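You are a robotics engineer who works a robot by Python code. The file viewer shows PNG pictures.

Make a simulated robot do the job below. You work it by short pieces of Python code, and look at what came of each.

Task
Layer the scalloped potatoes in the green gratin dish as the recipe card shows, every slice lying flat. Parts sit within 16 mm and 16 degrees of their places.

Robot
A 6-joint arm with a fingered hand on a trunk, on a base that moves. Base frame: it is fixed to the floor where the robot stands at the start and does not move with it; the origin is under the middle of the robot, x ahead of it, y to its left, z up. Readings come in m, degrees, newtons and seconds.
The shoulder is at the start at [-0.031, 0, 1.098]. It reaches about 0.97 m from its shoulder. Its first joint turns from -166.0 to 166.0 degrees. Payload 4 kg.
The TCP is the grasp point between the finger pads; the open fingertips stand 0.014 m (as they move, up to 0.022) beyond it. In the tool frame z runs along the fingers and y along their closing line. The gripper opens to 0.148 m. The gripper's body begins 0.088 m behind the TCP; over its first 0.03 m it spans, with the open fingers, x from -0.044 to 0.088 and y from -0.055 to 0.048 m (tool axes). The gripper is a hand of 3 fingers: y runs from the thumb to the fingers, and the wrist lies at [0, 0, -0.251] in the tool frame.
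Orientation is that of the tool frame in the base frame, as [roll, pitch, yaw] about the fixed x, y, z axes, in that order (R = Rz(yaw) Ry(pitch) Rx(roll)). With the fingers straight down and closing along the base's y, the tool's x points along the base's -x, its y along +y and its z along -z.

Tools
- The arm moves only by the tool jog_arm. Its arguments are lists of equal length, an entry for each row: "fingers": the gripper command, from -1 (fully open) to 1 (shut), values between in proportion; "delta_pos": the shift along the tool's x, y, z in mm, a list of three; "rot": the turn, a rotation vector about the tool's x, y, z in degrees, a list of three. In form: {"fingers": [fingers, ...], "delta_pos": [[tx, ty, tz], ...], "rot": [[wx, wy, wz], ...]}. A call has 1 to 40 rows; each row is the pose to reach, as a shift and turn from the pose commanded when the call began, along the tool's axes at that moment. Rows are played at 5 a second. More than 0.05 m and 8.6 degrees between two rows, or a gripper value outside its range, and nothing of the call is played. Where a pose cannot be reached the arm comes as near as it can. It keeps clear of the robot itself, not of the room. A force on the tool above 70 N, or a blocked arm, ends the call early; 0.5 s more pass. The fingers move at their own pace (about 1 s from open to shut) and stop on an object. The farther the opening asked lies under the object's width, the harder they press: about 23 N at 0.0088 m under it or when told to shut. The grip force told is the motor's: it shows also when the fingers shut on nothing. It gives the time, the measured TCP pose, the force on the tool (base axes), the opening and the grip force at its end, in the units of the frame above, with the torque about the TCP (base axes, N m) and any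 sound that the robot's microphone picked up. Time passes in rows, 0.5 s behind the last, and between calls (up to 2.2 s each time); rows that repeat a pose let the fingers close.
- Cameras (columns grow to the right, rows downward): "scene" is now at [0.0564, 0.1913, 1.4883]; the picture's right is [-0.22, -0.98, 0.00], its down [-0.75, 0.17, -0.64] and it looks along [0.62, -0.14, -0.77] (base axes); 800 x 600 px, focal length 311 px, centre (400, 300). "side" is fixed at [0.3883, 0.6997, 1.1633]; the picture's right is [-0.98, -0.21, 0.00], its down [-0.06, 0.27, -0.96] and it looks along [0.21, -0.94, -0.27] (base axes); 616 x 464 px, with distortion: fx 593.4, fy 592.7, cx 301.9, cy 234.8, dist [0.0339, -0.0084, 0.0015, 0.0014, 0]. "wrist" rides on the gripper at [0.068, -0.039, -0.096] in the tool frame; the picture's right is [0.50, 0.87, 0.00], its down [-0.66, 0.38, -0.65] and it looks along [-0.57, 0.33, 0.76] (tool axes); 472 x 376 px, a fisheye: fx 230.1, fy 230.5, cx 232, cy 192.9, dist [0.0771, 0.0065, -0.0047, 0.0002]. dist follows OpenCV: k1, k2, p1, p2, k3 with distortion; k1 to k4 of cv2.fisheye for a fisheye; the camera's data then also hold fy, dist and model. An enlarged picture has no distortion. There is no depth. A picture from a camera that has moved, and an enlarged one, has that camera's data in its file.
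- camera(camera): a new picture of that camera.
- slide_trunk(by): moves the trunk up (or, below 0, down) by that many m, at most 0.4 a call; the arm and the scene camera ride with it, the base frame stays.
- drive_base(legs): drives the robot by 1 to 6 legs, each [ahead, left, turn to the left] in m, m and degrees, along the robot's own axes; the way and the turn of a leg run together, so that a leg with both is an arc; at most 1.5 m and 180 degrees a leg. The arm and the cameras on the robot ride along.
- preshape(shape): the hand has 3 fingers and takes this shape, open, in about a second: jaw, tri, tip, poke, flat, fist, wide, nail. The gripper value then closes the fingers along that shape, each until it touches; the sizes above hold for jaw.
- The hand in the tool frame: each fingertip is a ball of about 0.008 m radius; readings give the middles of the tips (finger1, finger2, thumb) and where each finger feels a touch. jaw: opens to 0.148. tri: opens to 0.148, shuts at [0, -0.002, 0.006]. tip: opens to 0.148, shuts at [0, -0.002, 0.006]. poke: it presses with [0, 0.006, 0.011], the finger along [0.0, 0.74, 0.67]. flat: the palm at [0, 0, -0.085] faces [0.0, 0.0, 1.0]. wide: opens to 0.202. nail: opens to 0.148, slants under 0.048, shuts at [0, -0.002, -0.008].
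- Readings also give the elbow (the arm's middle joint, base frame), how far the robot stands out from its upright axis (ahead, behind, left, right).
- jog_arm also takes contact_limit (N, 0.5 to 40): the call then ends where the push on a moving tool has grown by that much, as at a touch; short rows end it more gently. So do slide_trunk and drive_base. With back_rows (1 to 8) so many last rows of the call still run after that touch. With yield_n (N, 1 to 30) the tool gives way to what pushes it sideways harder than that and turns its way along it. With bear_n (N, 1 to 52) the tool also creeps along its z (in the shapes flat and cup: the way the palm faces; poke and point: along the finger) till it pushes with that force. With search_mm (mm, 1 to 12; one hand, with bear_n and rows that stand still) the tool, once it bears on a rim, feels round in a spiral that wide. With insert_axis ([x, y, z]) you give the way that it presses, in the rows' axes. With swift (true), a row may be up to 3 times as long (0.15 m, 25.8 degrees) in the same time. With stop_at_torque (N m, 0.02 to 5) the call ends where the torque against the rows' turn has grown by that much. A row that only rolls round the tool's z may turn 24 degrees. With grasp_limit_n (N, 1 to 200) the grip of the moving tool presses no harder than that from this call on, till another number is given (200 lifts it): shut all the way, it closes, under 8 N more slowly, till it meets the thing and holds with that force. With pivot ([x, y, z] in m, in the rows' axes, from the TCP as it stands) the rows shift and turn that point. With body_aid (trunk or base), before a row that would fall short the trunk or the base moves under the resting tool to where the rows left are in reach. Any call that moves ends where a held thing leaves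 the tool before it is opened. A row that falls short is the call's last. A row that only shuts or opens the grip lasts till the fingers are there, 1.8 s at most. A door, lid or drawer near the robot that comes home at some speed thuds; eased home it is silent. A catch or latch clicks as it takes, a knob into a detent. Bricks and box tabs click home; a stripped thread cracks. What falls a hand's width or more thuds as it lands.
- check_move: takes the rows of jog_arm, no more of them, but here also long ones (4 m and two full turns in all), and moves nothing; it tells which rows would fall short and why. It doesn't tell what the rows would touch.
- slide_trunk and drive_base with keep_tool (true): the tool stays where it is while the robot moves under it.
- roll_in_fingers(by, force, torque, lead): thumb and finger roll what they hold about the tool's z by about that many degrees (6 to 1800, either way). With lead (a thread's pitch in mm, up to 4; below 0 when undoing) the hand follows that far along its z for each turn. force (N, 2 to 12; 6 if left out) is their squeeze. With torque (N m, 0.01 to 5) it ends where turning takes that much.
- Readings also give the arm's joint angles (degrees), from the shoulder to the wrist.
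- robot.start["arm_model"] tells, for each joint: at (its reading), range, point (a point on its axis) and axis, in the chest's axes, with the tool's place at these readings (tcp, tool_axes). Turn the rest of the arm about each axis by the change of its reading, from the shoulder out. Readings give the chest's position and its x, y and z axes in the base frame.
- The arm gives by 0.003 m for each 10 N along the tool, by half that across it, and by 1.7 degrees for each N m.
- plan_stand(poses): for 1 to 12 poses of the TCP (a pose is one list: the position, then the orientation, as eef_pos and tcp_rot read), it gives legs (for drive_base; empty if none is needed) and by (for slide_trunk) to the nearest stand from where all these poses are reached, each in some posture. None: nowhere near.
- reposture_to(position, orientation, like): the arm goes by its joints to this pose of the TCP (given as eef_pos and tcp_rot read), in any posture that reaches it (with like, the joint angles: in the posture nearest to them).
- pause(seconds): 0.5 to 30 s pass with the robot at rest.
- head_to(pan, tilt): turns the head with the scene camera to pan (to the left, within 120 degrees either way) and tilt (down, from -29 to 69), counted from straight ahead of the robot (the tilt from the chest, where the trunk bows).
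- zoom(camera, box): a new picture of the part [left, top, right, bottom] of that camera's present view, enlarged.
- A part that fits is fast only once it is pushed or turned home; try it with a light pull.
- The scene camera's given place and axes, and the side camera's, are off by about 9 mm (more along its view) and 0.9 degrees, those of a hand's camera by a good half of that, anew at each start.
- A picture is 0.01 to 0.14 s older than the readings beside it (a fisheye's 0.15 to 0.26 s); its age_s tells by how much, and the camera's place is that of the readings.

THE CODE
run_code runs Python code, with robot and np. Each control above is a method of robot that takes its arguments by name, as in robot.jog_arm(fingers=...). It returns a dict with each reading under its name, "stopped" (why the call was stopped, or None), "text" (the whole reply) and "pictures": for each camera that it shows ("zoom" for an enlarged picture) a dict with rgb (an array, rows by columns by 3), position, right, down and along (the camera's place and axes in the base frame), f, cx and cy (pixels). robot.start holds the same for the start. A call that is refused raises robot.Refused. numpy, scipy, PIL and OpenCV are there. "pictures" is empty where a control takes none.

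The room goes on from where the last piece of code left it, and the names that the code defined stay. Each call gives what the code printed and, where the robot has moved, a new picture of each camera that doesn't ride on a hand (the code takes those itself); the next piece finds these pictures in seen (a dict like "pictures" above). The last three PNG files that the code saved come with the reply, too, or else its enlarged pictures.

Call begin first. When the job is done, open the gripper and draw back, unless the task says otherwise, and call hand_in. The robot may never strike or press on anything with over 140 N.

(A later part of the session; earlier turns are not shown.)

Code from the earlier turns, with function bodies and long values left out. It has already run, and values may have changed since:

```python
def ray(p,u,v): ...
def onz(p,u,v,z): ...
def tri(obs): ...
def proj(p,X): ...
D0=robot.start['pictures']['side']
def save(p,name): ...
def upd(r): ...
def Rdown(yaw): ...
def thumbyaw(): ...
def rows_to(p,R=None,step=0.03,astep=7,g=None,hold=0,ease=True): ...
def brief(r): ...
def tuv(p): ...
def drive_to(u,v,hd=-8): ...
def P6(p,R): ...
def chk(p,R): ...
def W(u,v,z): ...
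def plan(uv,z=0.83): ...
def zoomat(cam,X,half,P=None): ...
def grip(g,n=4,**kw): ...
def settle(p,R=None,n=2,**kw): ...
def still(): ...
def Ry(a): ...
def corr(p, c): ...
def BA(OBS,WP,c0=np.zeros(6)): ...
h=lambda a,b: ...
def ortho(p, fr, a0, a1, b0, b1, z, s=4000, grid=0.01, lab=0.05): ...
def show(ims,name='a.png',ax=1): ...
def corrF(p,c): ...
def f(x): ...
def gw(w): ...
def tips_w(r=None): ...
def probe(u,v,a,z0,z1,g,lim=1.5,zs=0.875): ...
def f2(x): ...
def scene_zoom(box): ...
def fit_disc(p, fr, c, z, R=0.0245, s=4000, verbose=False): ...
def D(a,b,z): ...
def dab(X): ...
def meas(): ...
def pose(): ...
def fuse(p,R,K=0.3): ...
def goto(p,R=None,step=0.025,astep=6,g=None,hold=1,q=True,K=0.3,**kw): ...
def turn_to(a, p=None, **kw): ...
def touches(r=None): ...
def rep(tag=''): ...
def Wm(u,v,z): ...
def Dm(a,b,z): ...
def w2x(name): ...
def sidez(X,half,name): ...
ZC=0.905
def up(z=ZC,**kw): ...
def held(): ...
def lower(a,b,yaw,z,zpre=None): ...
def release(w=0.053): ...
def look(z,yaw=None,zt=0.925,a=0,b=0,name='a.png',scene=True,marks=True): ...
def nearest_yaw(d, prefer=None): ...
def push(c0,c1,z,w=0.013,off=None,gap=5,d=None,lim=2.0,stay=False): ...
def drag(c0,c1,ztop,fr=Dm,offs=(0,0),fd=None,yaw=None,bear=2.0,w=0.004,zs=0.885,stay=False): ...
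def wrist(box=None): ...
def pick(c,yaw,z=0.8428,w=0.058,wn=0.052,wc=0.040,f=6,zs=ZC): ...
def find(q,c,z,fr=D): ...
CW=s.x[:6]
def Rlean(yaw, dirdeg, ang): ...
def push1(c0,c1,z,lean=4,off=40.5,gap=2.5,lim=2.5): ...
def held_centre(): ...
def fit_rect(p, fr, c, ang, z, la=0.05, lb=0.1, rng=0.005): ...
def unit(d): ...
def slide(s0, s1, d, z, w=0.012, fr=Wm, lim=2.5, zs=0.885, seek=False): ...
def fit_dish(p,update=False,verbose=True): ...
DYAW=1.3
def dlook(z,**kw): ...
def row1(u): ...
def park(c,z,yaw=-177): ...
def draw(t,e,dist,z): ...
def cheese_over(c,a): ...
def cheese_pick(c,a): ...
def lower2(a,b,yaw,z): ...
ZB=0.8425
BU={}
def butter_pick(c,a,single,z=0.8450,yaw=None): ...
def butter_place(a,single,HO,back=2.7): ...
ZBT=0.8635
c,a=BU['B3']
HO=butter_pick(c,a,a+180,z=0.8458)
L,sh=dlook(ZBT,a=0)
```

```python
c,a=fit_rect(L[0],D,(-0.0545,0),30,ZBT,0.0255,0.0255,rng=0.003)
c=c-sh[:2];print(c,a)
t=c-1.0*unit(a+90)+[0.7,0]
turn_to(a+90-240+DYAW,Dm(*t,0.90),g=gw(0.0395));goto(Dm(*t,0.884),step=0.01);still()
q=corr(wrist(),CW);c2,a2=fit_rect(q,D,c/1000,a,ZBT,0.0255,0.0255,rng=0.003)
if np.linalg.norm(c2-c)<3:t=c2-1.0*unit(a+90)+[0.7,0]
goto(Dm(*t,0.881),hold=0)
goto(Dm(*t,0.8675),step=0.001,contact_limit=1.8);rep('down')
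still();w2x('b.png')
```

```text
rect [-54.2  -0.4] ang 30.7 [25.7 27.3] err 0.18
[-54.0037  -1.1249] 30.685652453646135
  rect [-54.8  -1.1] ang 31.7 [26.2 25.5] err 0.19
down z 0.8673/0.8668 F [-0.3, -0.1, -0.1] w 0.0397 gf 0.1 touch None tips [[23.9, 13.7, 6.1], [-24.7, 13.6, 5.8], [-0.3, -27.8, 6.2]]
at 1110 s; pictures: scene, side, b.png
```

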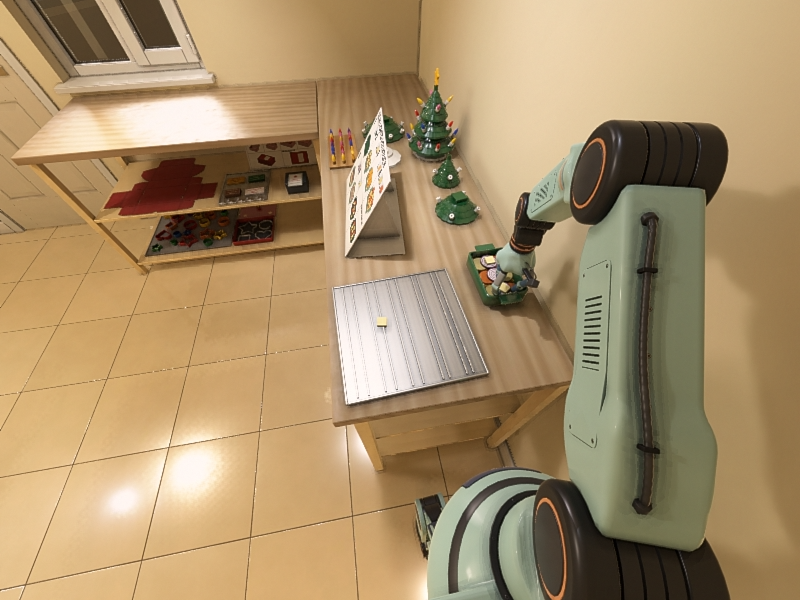

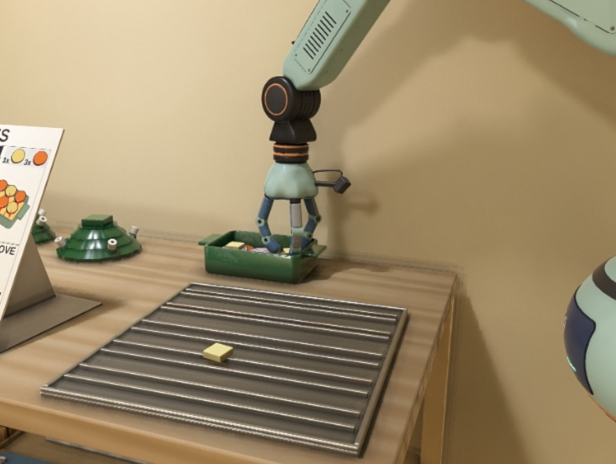

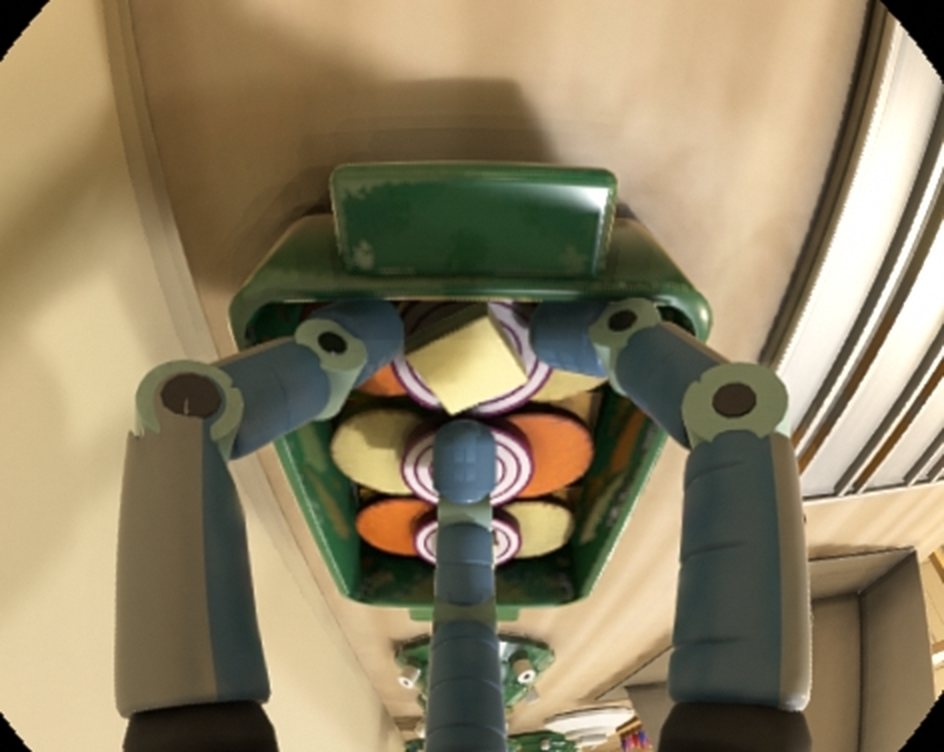

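```python
up(0.8680,hold=0)
grip(gw(0.020),6,grasp_limit_n=5);rep('shut')
goto(pose()[0]+[0,0,0.005],step=0.002);rep('lift')
upd(robot.pause(seconds=1.5));rep('wait')
q=w2x('b.png');ch,ah=fit_rect(q,D,c2/1000,a2,ZBT+0.005,0.0255,0.0255,rng=0.004)
print(dab(pose()[0])*1000,thumbyaw()+8-DYAW)
```

```text
shut z 0.8676/0.8671 F [1.0, -0.5, 0.0] w 0.0289 gf 3.7 touch [[10.1, 6.8, 6.1], [-16.3, 6.3, 6.0], [-2.9, -16.9, 5.9]] tips [[17.1, 9.7, 5.2], [-18.4, 11.2, 5.9], [0.8, -22.6, 6.0]] 
lift z 0.8728/0.8733 F [-0.3, 0.1, 0.1] w 0.0281 gf 3.0 touch [[10.6, 6.2, 5.9], [-16.7, 5.0, 6.6], [-2.9, -17.4, 5.9]] tips [[16.8, 8.8, 6.2], [-20.2, 10.0, 6.5], [0.8, -22.6, 6.0]] 
wait z 0.8728/0.8733 F [0.5, -0.1, 0.5] w 0.0281 gf 3.3 touch [[11.0, 7.2, 5.9], [-17.9, 5.0, 6.8], [-3.0, -17.7, 5.9]] tips [[16.8, 8.8, 6.2], [-20.2, 10.0, 6.5], [0.8, -22.6, 6.0]] 
  rect [-53.8  -2.6] ang 31.7 [25.2 25.2] err 0.16
[-53.3881  -2.5628] -119.56128997111094
at 1115 s; pictures: scene, side, b.png
```

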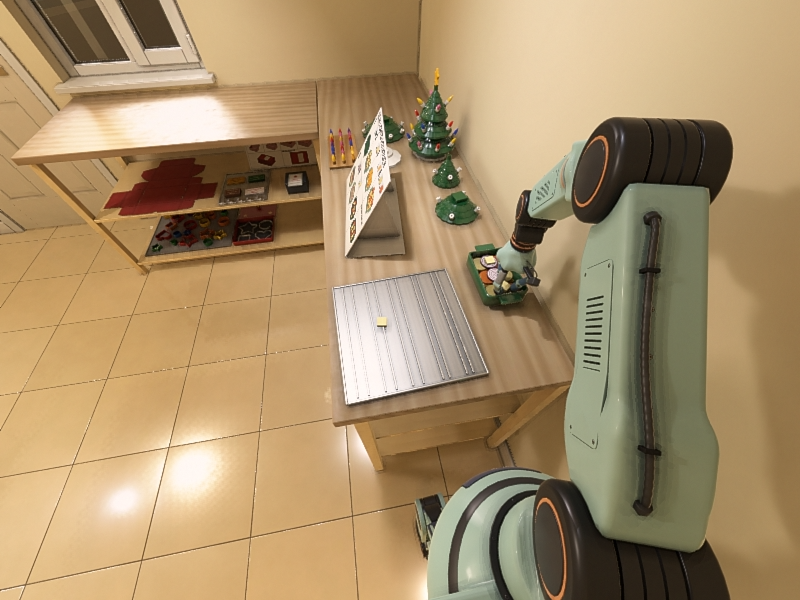

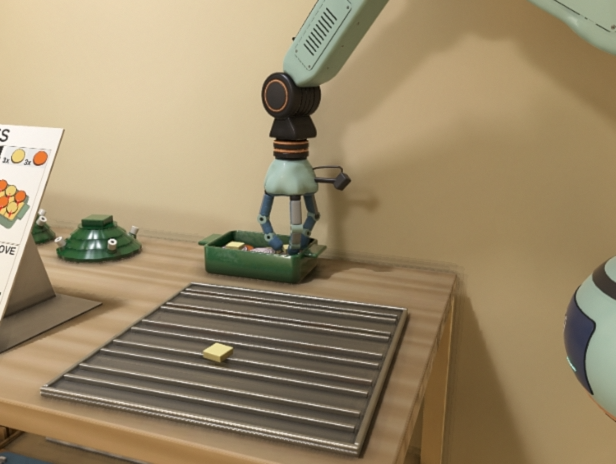

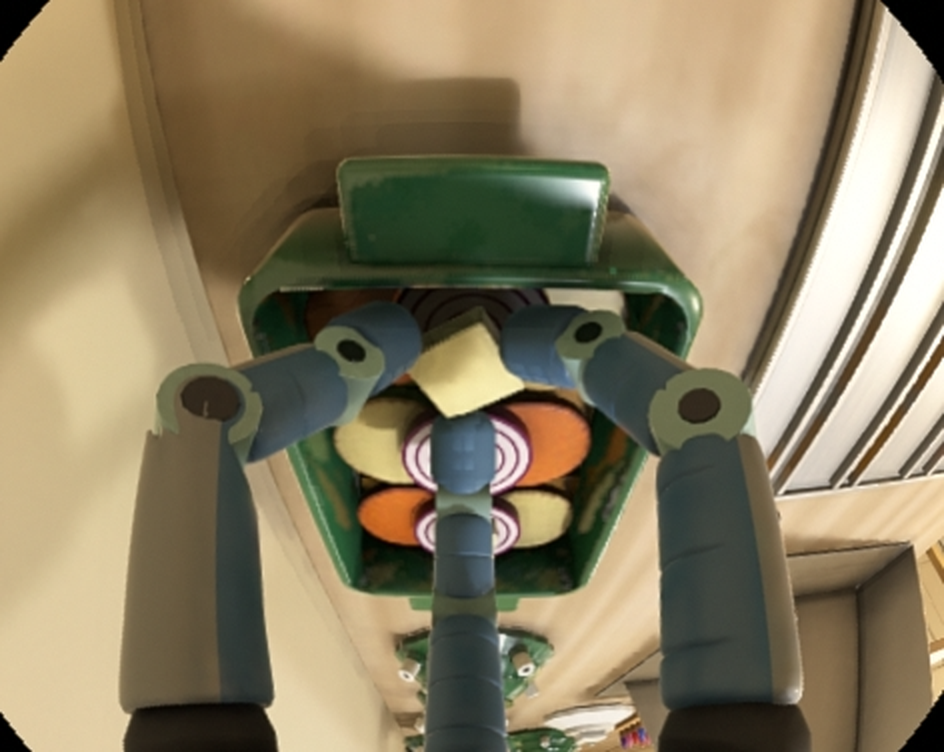

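```python
up(0.889,step=0.006);assert held()
turn_to(-241.3+DYAW,Dm(-53,-0.3,0.889),astep=5);rep('turned');assert held()
goto(Dm(-53,-0.3,0.879),step=0.005)
goto(Dm(-53,-0.3,0.8677),step=0.001,contact_limit=1.8);rep('low')
release(0.040);up(0.89,step=0.005)
L,sh=dlook(ZBT,a=0)
for a_ in (0.052,-0.053):fit_rect(L[0],D,(a_,0),0,ZBT,0.0255,0.0255,rng=0.003)
```

```text
turned z 0.8891/0.8895 F [-0.9, -1.2, 0.2] w 0.0293 gf 3.9 touch [[10.3, 5.3, 5.3], [-15.9, 4.4, 6.1], [-2.6, -17.0, 6.1]] tips [[16.6, 9.1, 5.2], [-19.4, 11.2, 6.5], [0.4, -22.0, 4.7]] 
low z 0.8675/0.8670 F [0.1, 0.0, -0.2] w 0.0289 gf 3.1 touch [[12.3, 5.7, 5.3], [-16.2, 4.7, 6.5], [-2.8, -16.6, 6.6]] tips [[16.6, 9.1, 5.2], [-19.4, 11.2, 6.5], [0.4, -22.0, 4.7]] 
open z 0.8675/0.8671 F [-0.9, -0.1, -0.6] w 0.0407 gf 0.0 touch None tips [[23.9, 12.9, 5.1], [-24.4, 14.0, 5.1], [0.1, -28.2, 6.6]] 
  dish shift [ 0.9 -2.2] turn 0.13 n 141 err 0.30
  dish shift [-2.6  0.5] turn 0.02 n 54 err 0.12
  rect [50.9 -1.2] ang 0.0 [25.9 25.9] err 0.18
  rect [-52.9  -1.1] ang 1.1 [29.4 27.7] err 0.23
at 1134 s; pictures: scene, side, a.png
```

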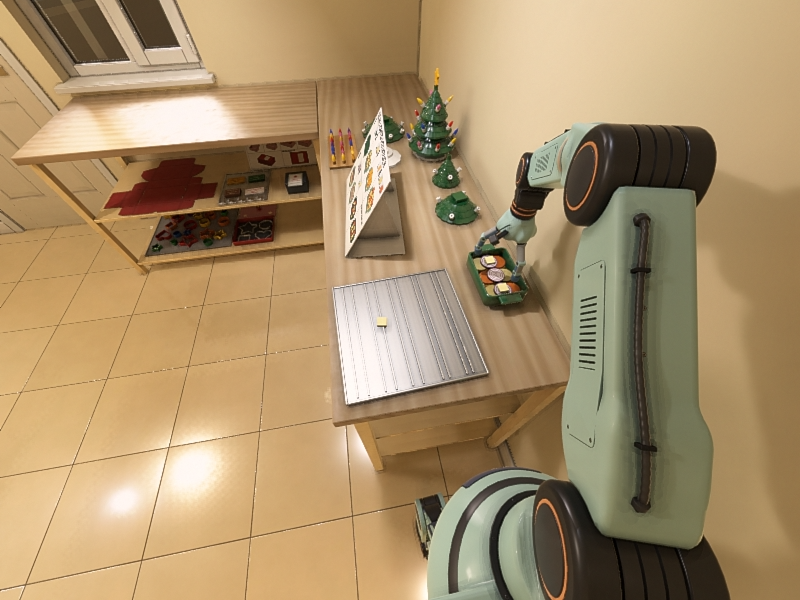

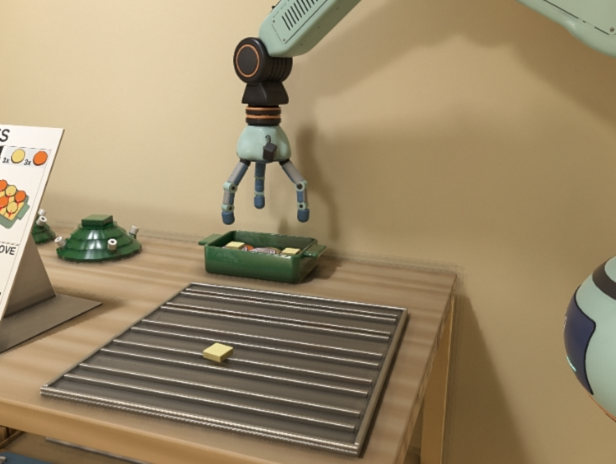

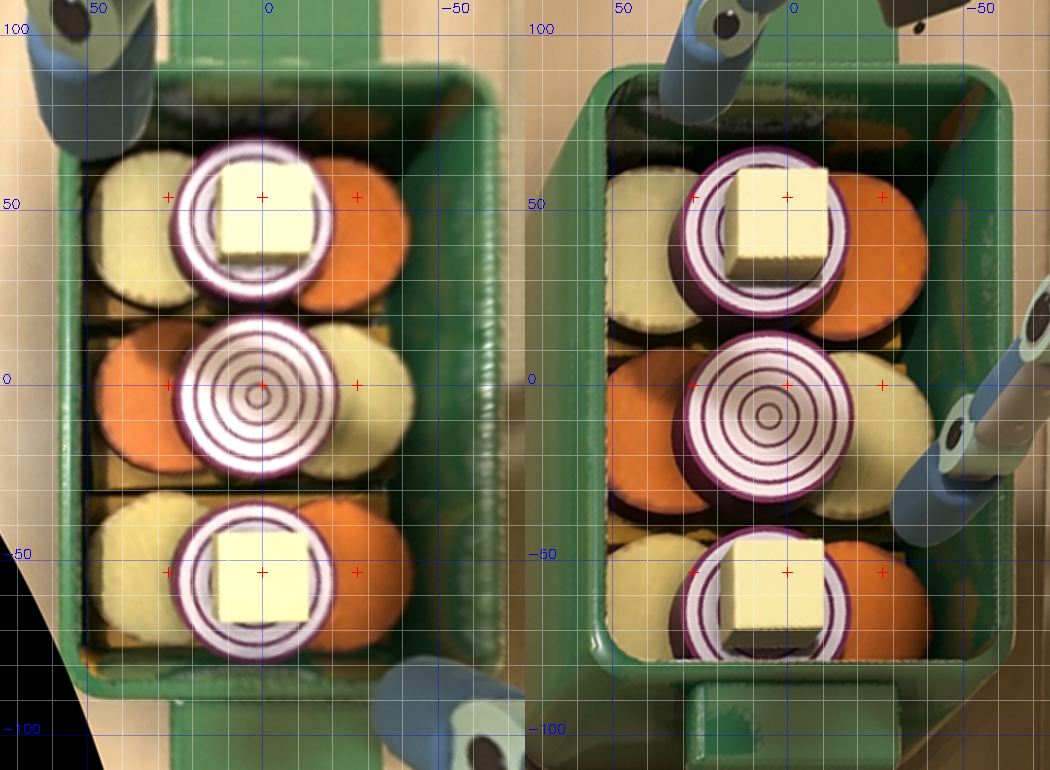

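```python
c,a=BU['B1'];HO=butter_pick(c,a,a+180,z=0.8462,yaw=a-180)
```

```text
rect [ 249.1 -133.1] ang -10.7 [25.8 26. ] err 0.13
t 1142.5 pos [0.6237, 0.0841, 0.8469] rot [179.7, 0.2, 72.6] F [-0.5, 0.1, 1.1] w 0.0411 gf 0.1 stop stopped in row 7: the force on the tool changed by as much as was asked; the commanded pose now lies on the row's line, as far along as the tool got
down z 0.8469/0.8469 F [-0.5, 0.1, 1.1] w 0.0411 gf 0.1 touch [None, None, [-3.9, -31.4, 14.5]] tips [[25.2, 13.5, 6.3], [-25.0, 13.4, 5.6], [-0.9, -28.9, 5.8]] 
shut z 0.8469/0.8484 F [-0.4, -0.5, 1.0] w 0.0322 gf 5.1 touch [[12.2, 9.6, 5.7], [-14.3, 9.5, 6.7], [0.2, -16.9, 6.5]] tips [[17.9, 10.9, 5.8], [-18.7, 10.8, 5.1], [0.9, -21.8, 4.6]] 
lift z 0.8530/0.8531 F [0.1, 0.4, -0.6] w 0.0318 gf 4.4 touch [[12.3, 10.4, 6.8], [-13.2, 10.2, 7.4], [0.1, -15.6, 6.7]] tips [[19.1, 11.6, 4.8], [-18.7, 10.8, 5.1], [0.9, -21.8, 4.6]] 
wait z 0.8530/0.8530 F [-0.4, 0.6, -0.2] w 0.0324 gf 5.3 touch [[12.8, 10.7, 5.6], [-12.7, 9.3, 7.3], [-0.2, -15.9, 6.8]] tips [[19.1, 11.6, 4.8], [-18.7, 10.8, 5.1], [0.9, -21.8, 4.6]] 
  rect [ 249.3 -133.5] ang -11.2 [24.7 25.7] err 0.30
offset in hand 1.6310146932555996 -0.15330028029513712 angle -1.7005020549901868
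at 1147 s; pictures: scene, side, b.png, c.png
```

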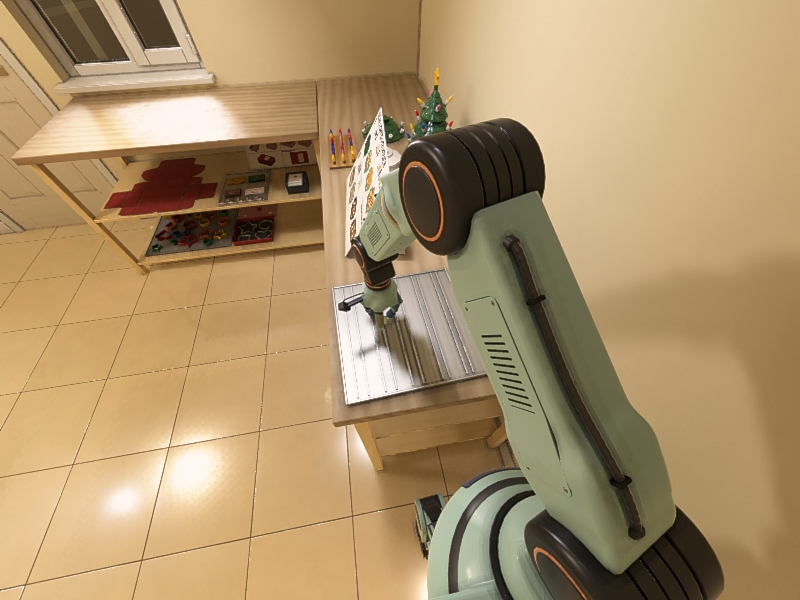

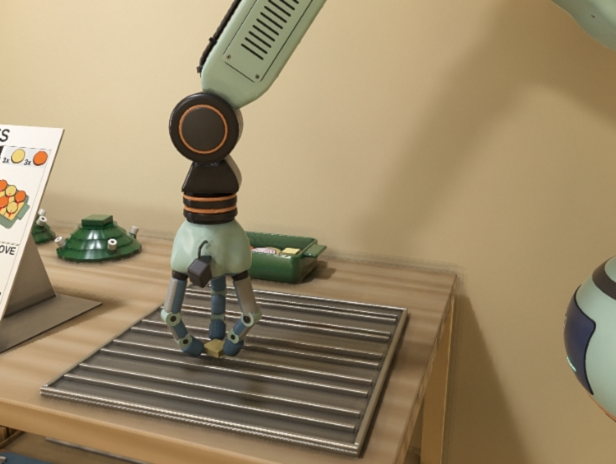

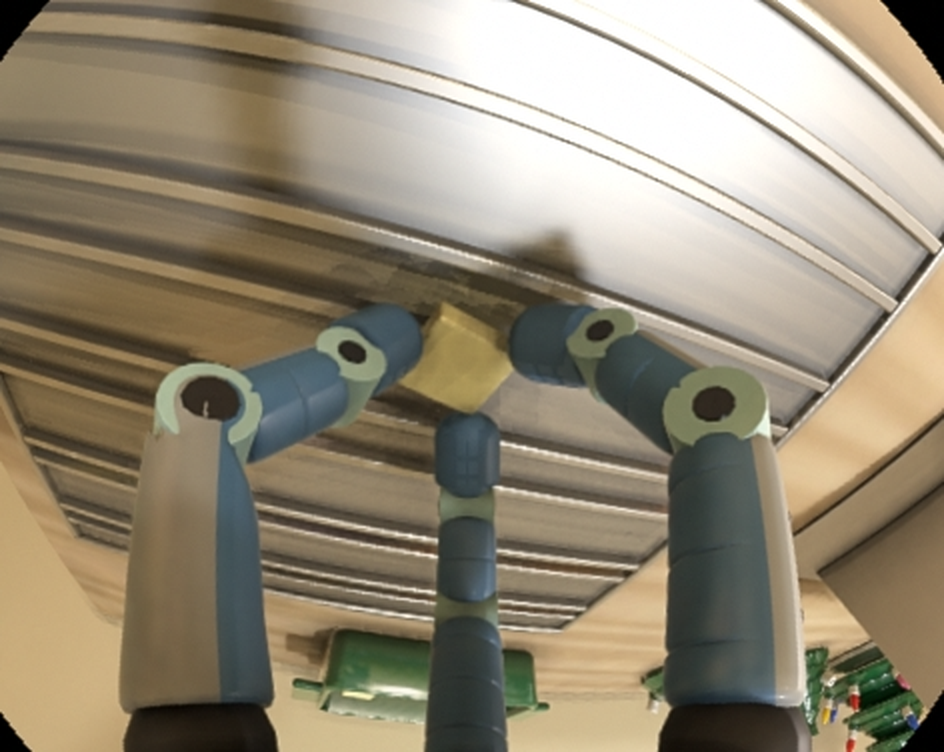

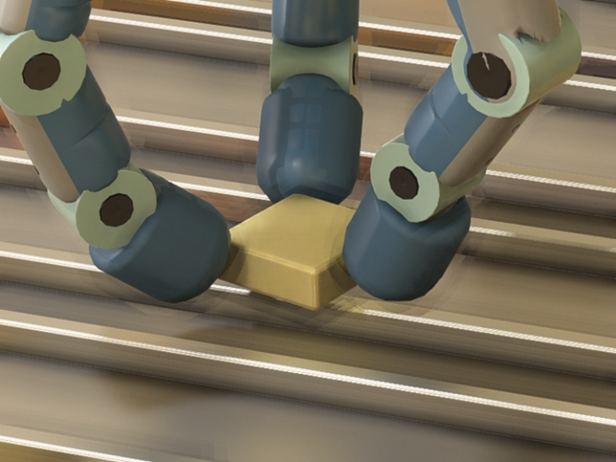

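```python
up(step=0.012);rep('up');assert held()
t=np.array([-0.7,-0.5-2.0])
turn_to(-270+DYAW+1.3,Dm(*t,ZC),step=0.02,astep=5);assert held()
goto(Dm(*t,0.879),step=0.010)
goto(Dm(*t,0.8682),step=0.001,contact_limit=1.8);rep('low')
release(0.040);up(0.89,step=0.005)
L,sh=dlook(ZBT,a=0)
for a_ in (0.052,0,-0.054):fit_rect(L[0],D,(a_,0),0,ZBT,0.0255,0.0255,rng=0.003)
```

```text
up z 0.9054/0.9064 F [-0.1, 1.0, -0.9] w 0.0325 gf 5.3 touch [[12.8, 11.1, 6.1], [-12.4, 10.5, 6.6], [0.5, -16.0, 7.0]] tips [[19.1, 11.6, 4.8], [-18.7, 10.8, 5.1], [0.9, -21.8, 4.6]] 
t 1159.6 pos [0.6656, -0.2753, 0.868] rot [-179.7, 0.2, -5.7] F [0.0, -0.1, 1.5] w 0.0307 gf 5.1 stop stopped in row 12: the force on the tool changed by as much as was asked; the commanded pose now lies on the row's line, as far along as the tool got
low z 0.8682/0.8680 F [0.0, -0.1, 1.5] w 0.0307 gf 5.1 touch [[12.4, 11.4, 6.9], [-12.9, 9.8, 8.2], [0.0, -14.8, 6.5]] tips [[17.8, 11.4, 4.3], [-19.1, 12.3, 4.6], [0.1, -22.0, 4.8]] 
open z 0.8682/0.8676 F [0.5, 0.8, -1.0] w 0.0409 gf 0.1 touch None tips [[24.6, 14.0, 5.0], [-24.3, 13.4, 6.1], [-0.3, -27.7, 5.1]] 
  dish shift [-0.7 -0.6] turn 0.08 n 99 err 0.31
  dish shift [-2.6  0.5] turn 0.02 n 55 err 0.12
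  rect [51.7  0.3] ang 0.1 [25.8 25.6] err 0.17
  rect [ 0.2 -0.4] ang -1.7 [29.2 25.9] err 0.19
  rect [-52.8  -0.1] ang 1.3 [28.3 28.7] err 0.26
at 1168 s; pictures: scene, side, a.png
```

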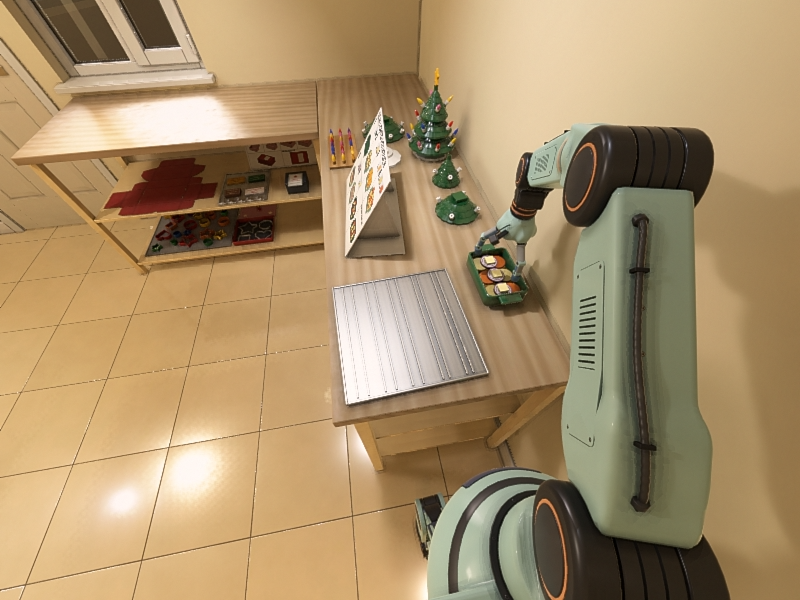

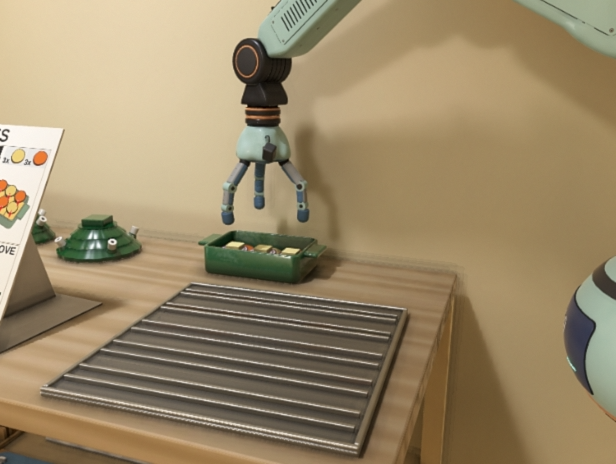

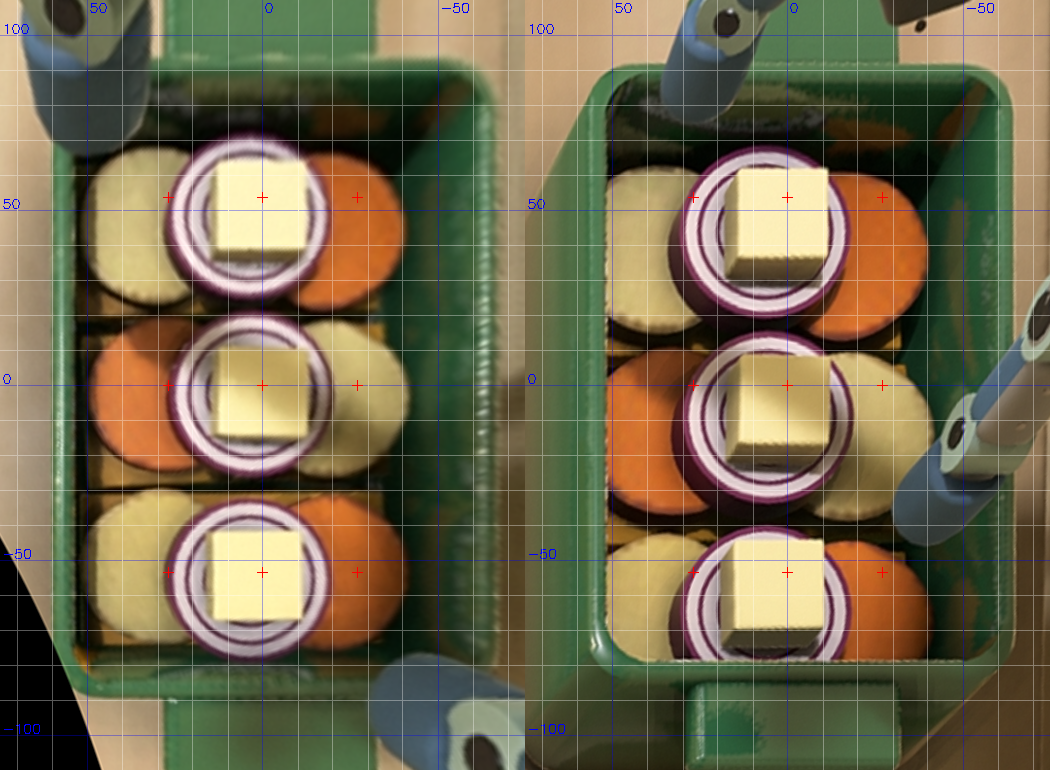

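```python
print('onions');[find(L[0],c,0.853) for c in [(53,0),(-1,0),(-57,0)]]
turn_to(-210,Dm(0,-8,0.94),g=-0.7);still()
zw=wrist([125,25,365,235]);save(zw,'a.png')
up(1.0);turn_to(-150,W(0.08,-0.42,1.08),g=-1.0);grip(-1.0,3)
r=upd(robot.pause(seconds=5));brief(r)
z=robot.zoom(camera='scene',box=[460,238,535,312])['pictures']['zoom'];save(z,'b.png')
sd=robot.camera(camera='side')['pictures']['side']
show([np.asarray(D0['rgb']).astype(np.uint8),np.asarray(sd['rgb']).astype(np.uint8)],'c.png')
```

```text
onions
  disc [54.3 -0. ] R 23.4 err 0.11
  disc [ 0.1 -1.1] R 23.4 err 0.11
  disc [-56.7  -0.2] R 23.3 err 0.10
t 1180.8 pos [0.4148, -0.1769, 1.0797] rot [-179.8, 0.0, 112.0] F [0.6, 0.7, -0.1] w 0.1468 gf 0.1 stop None
at 1181 s; pictures: scene, side, a.png, b.png, c.png
```

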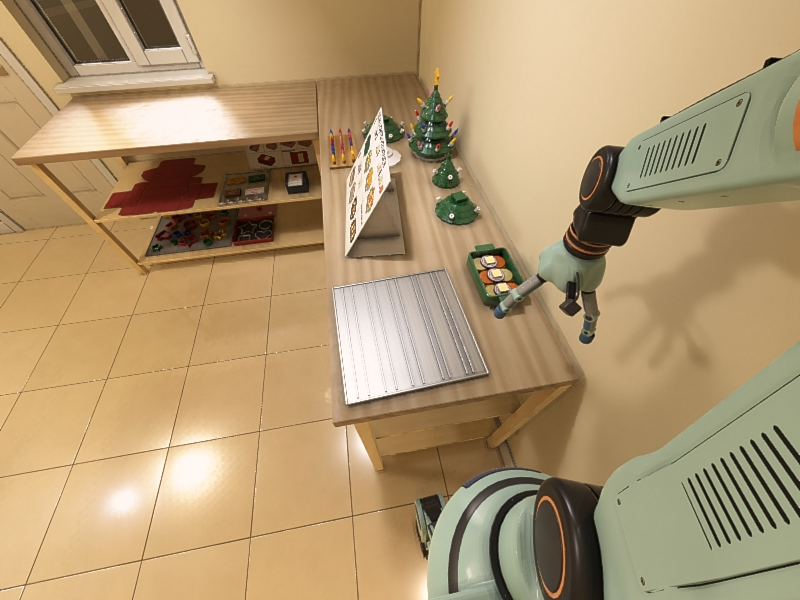

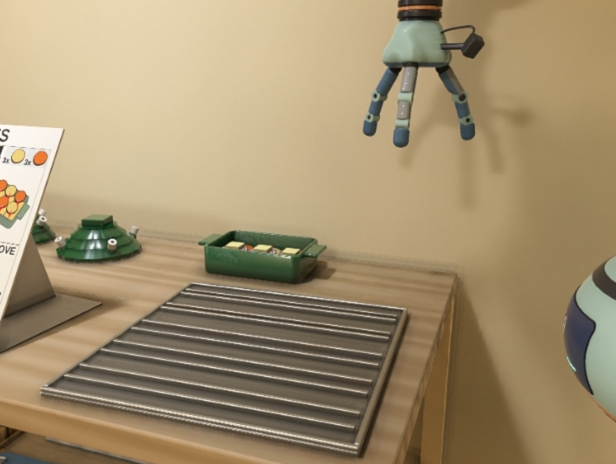

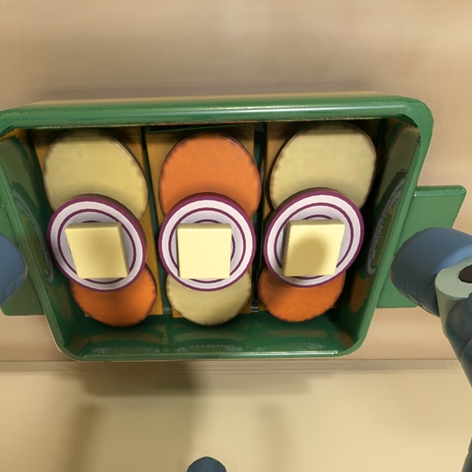

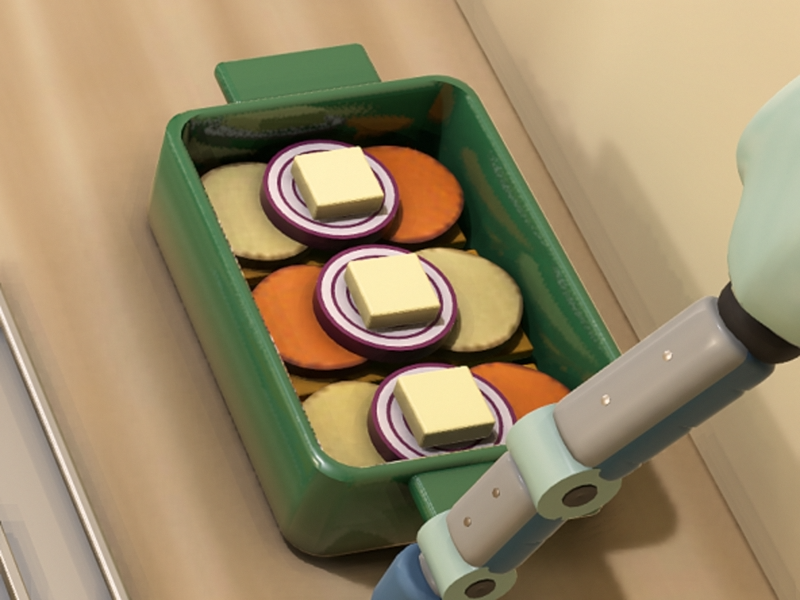

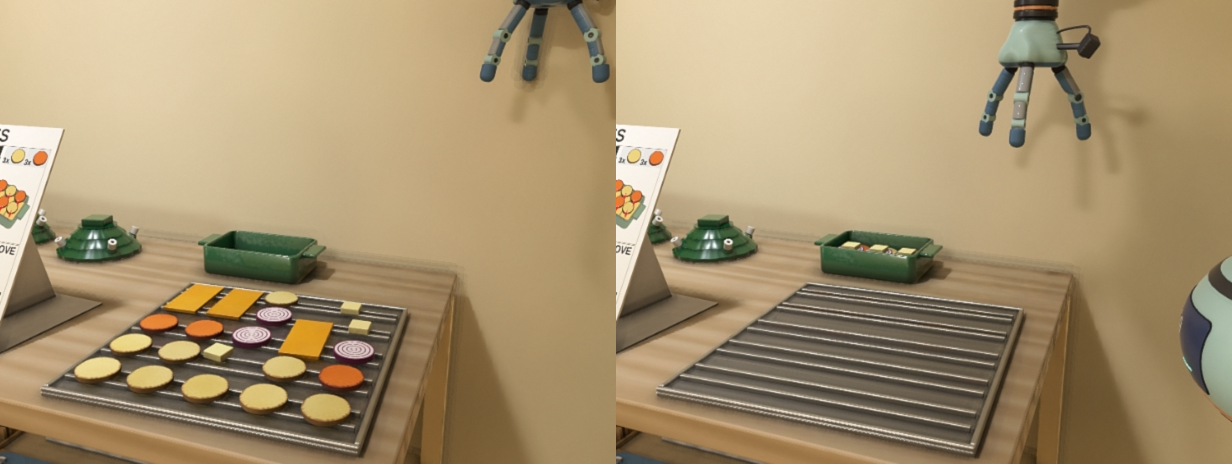

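Request:
hand_in()

```text
Handed in.
```

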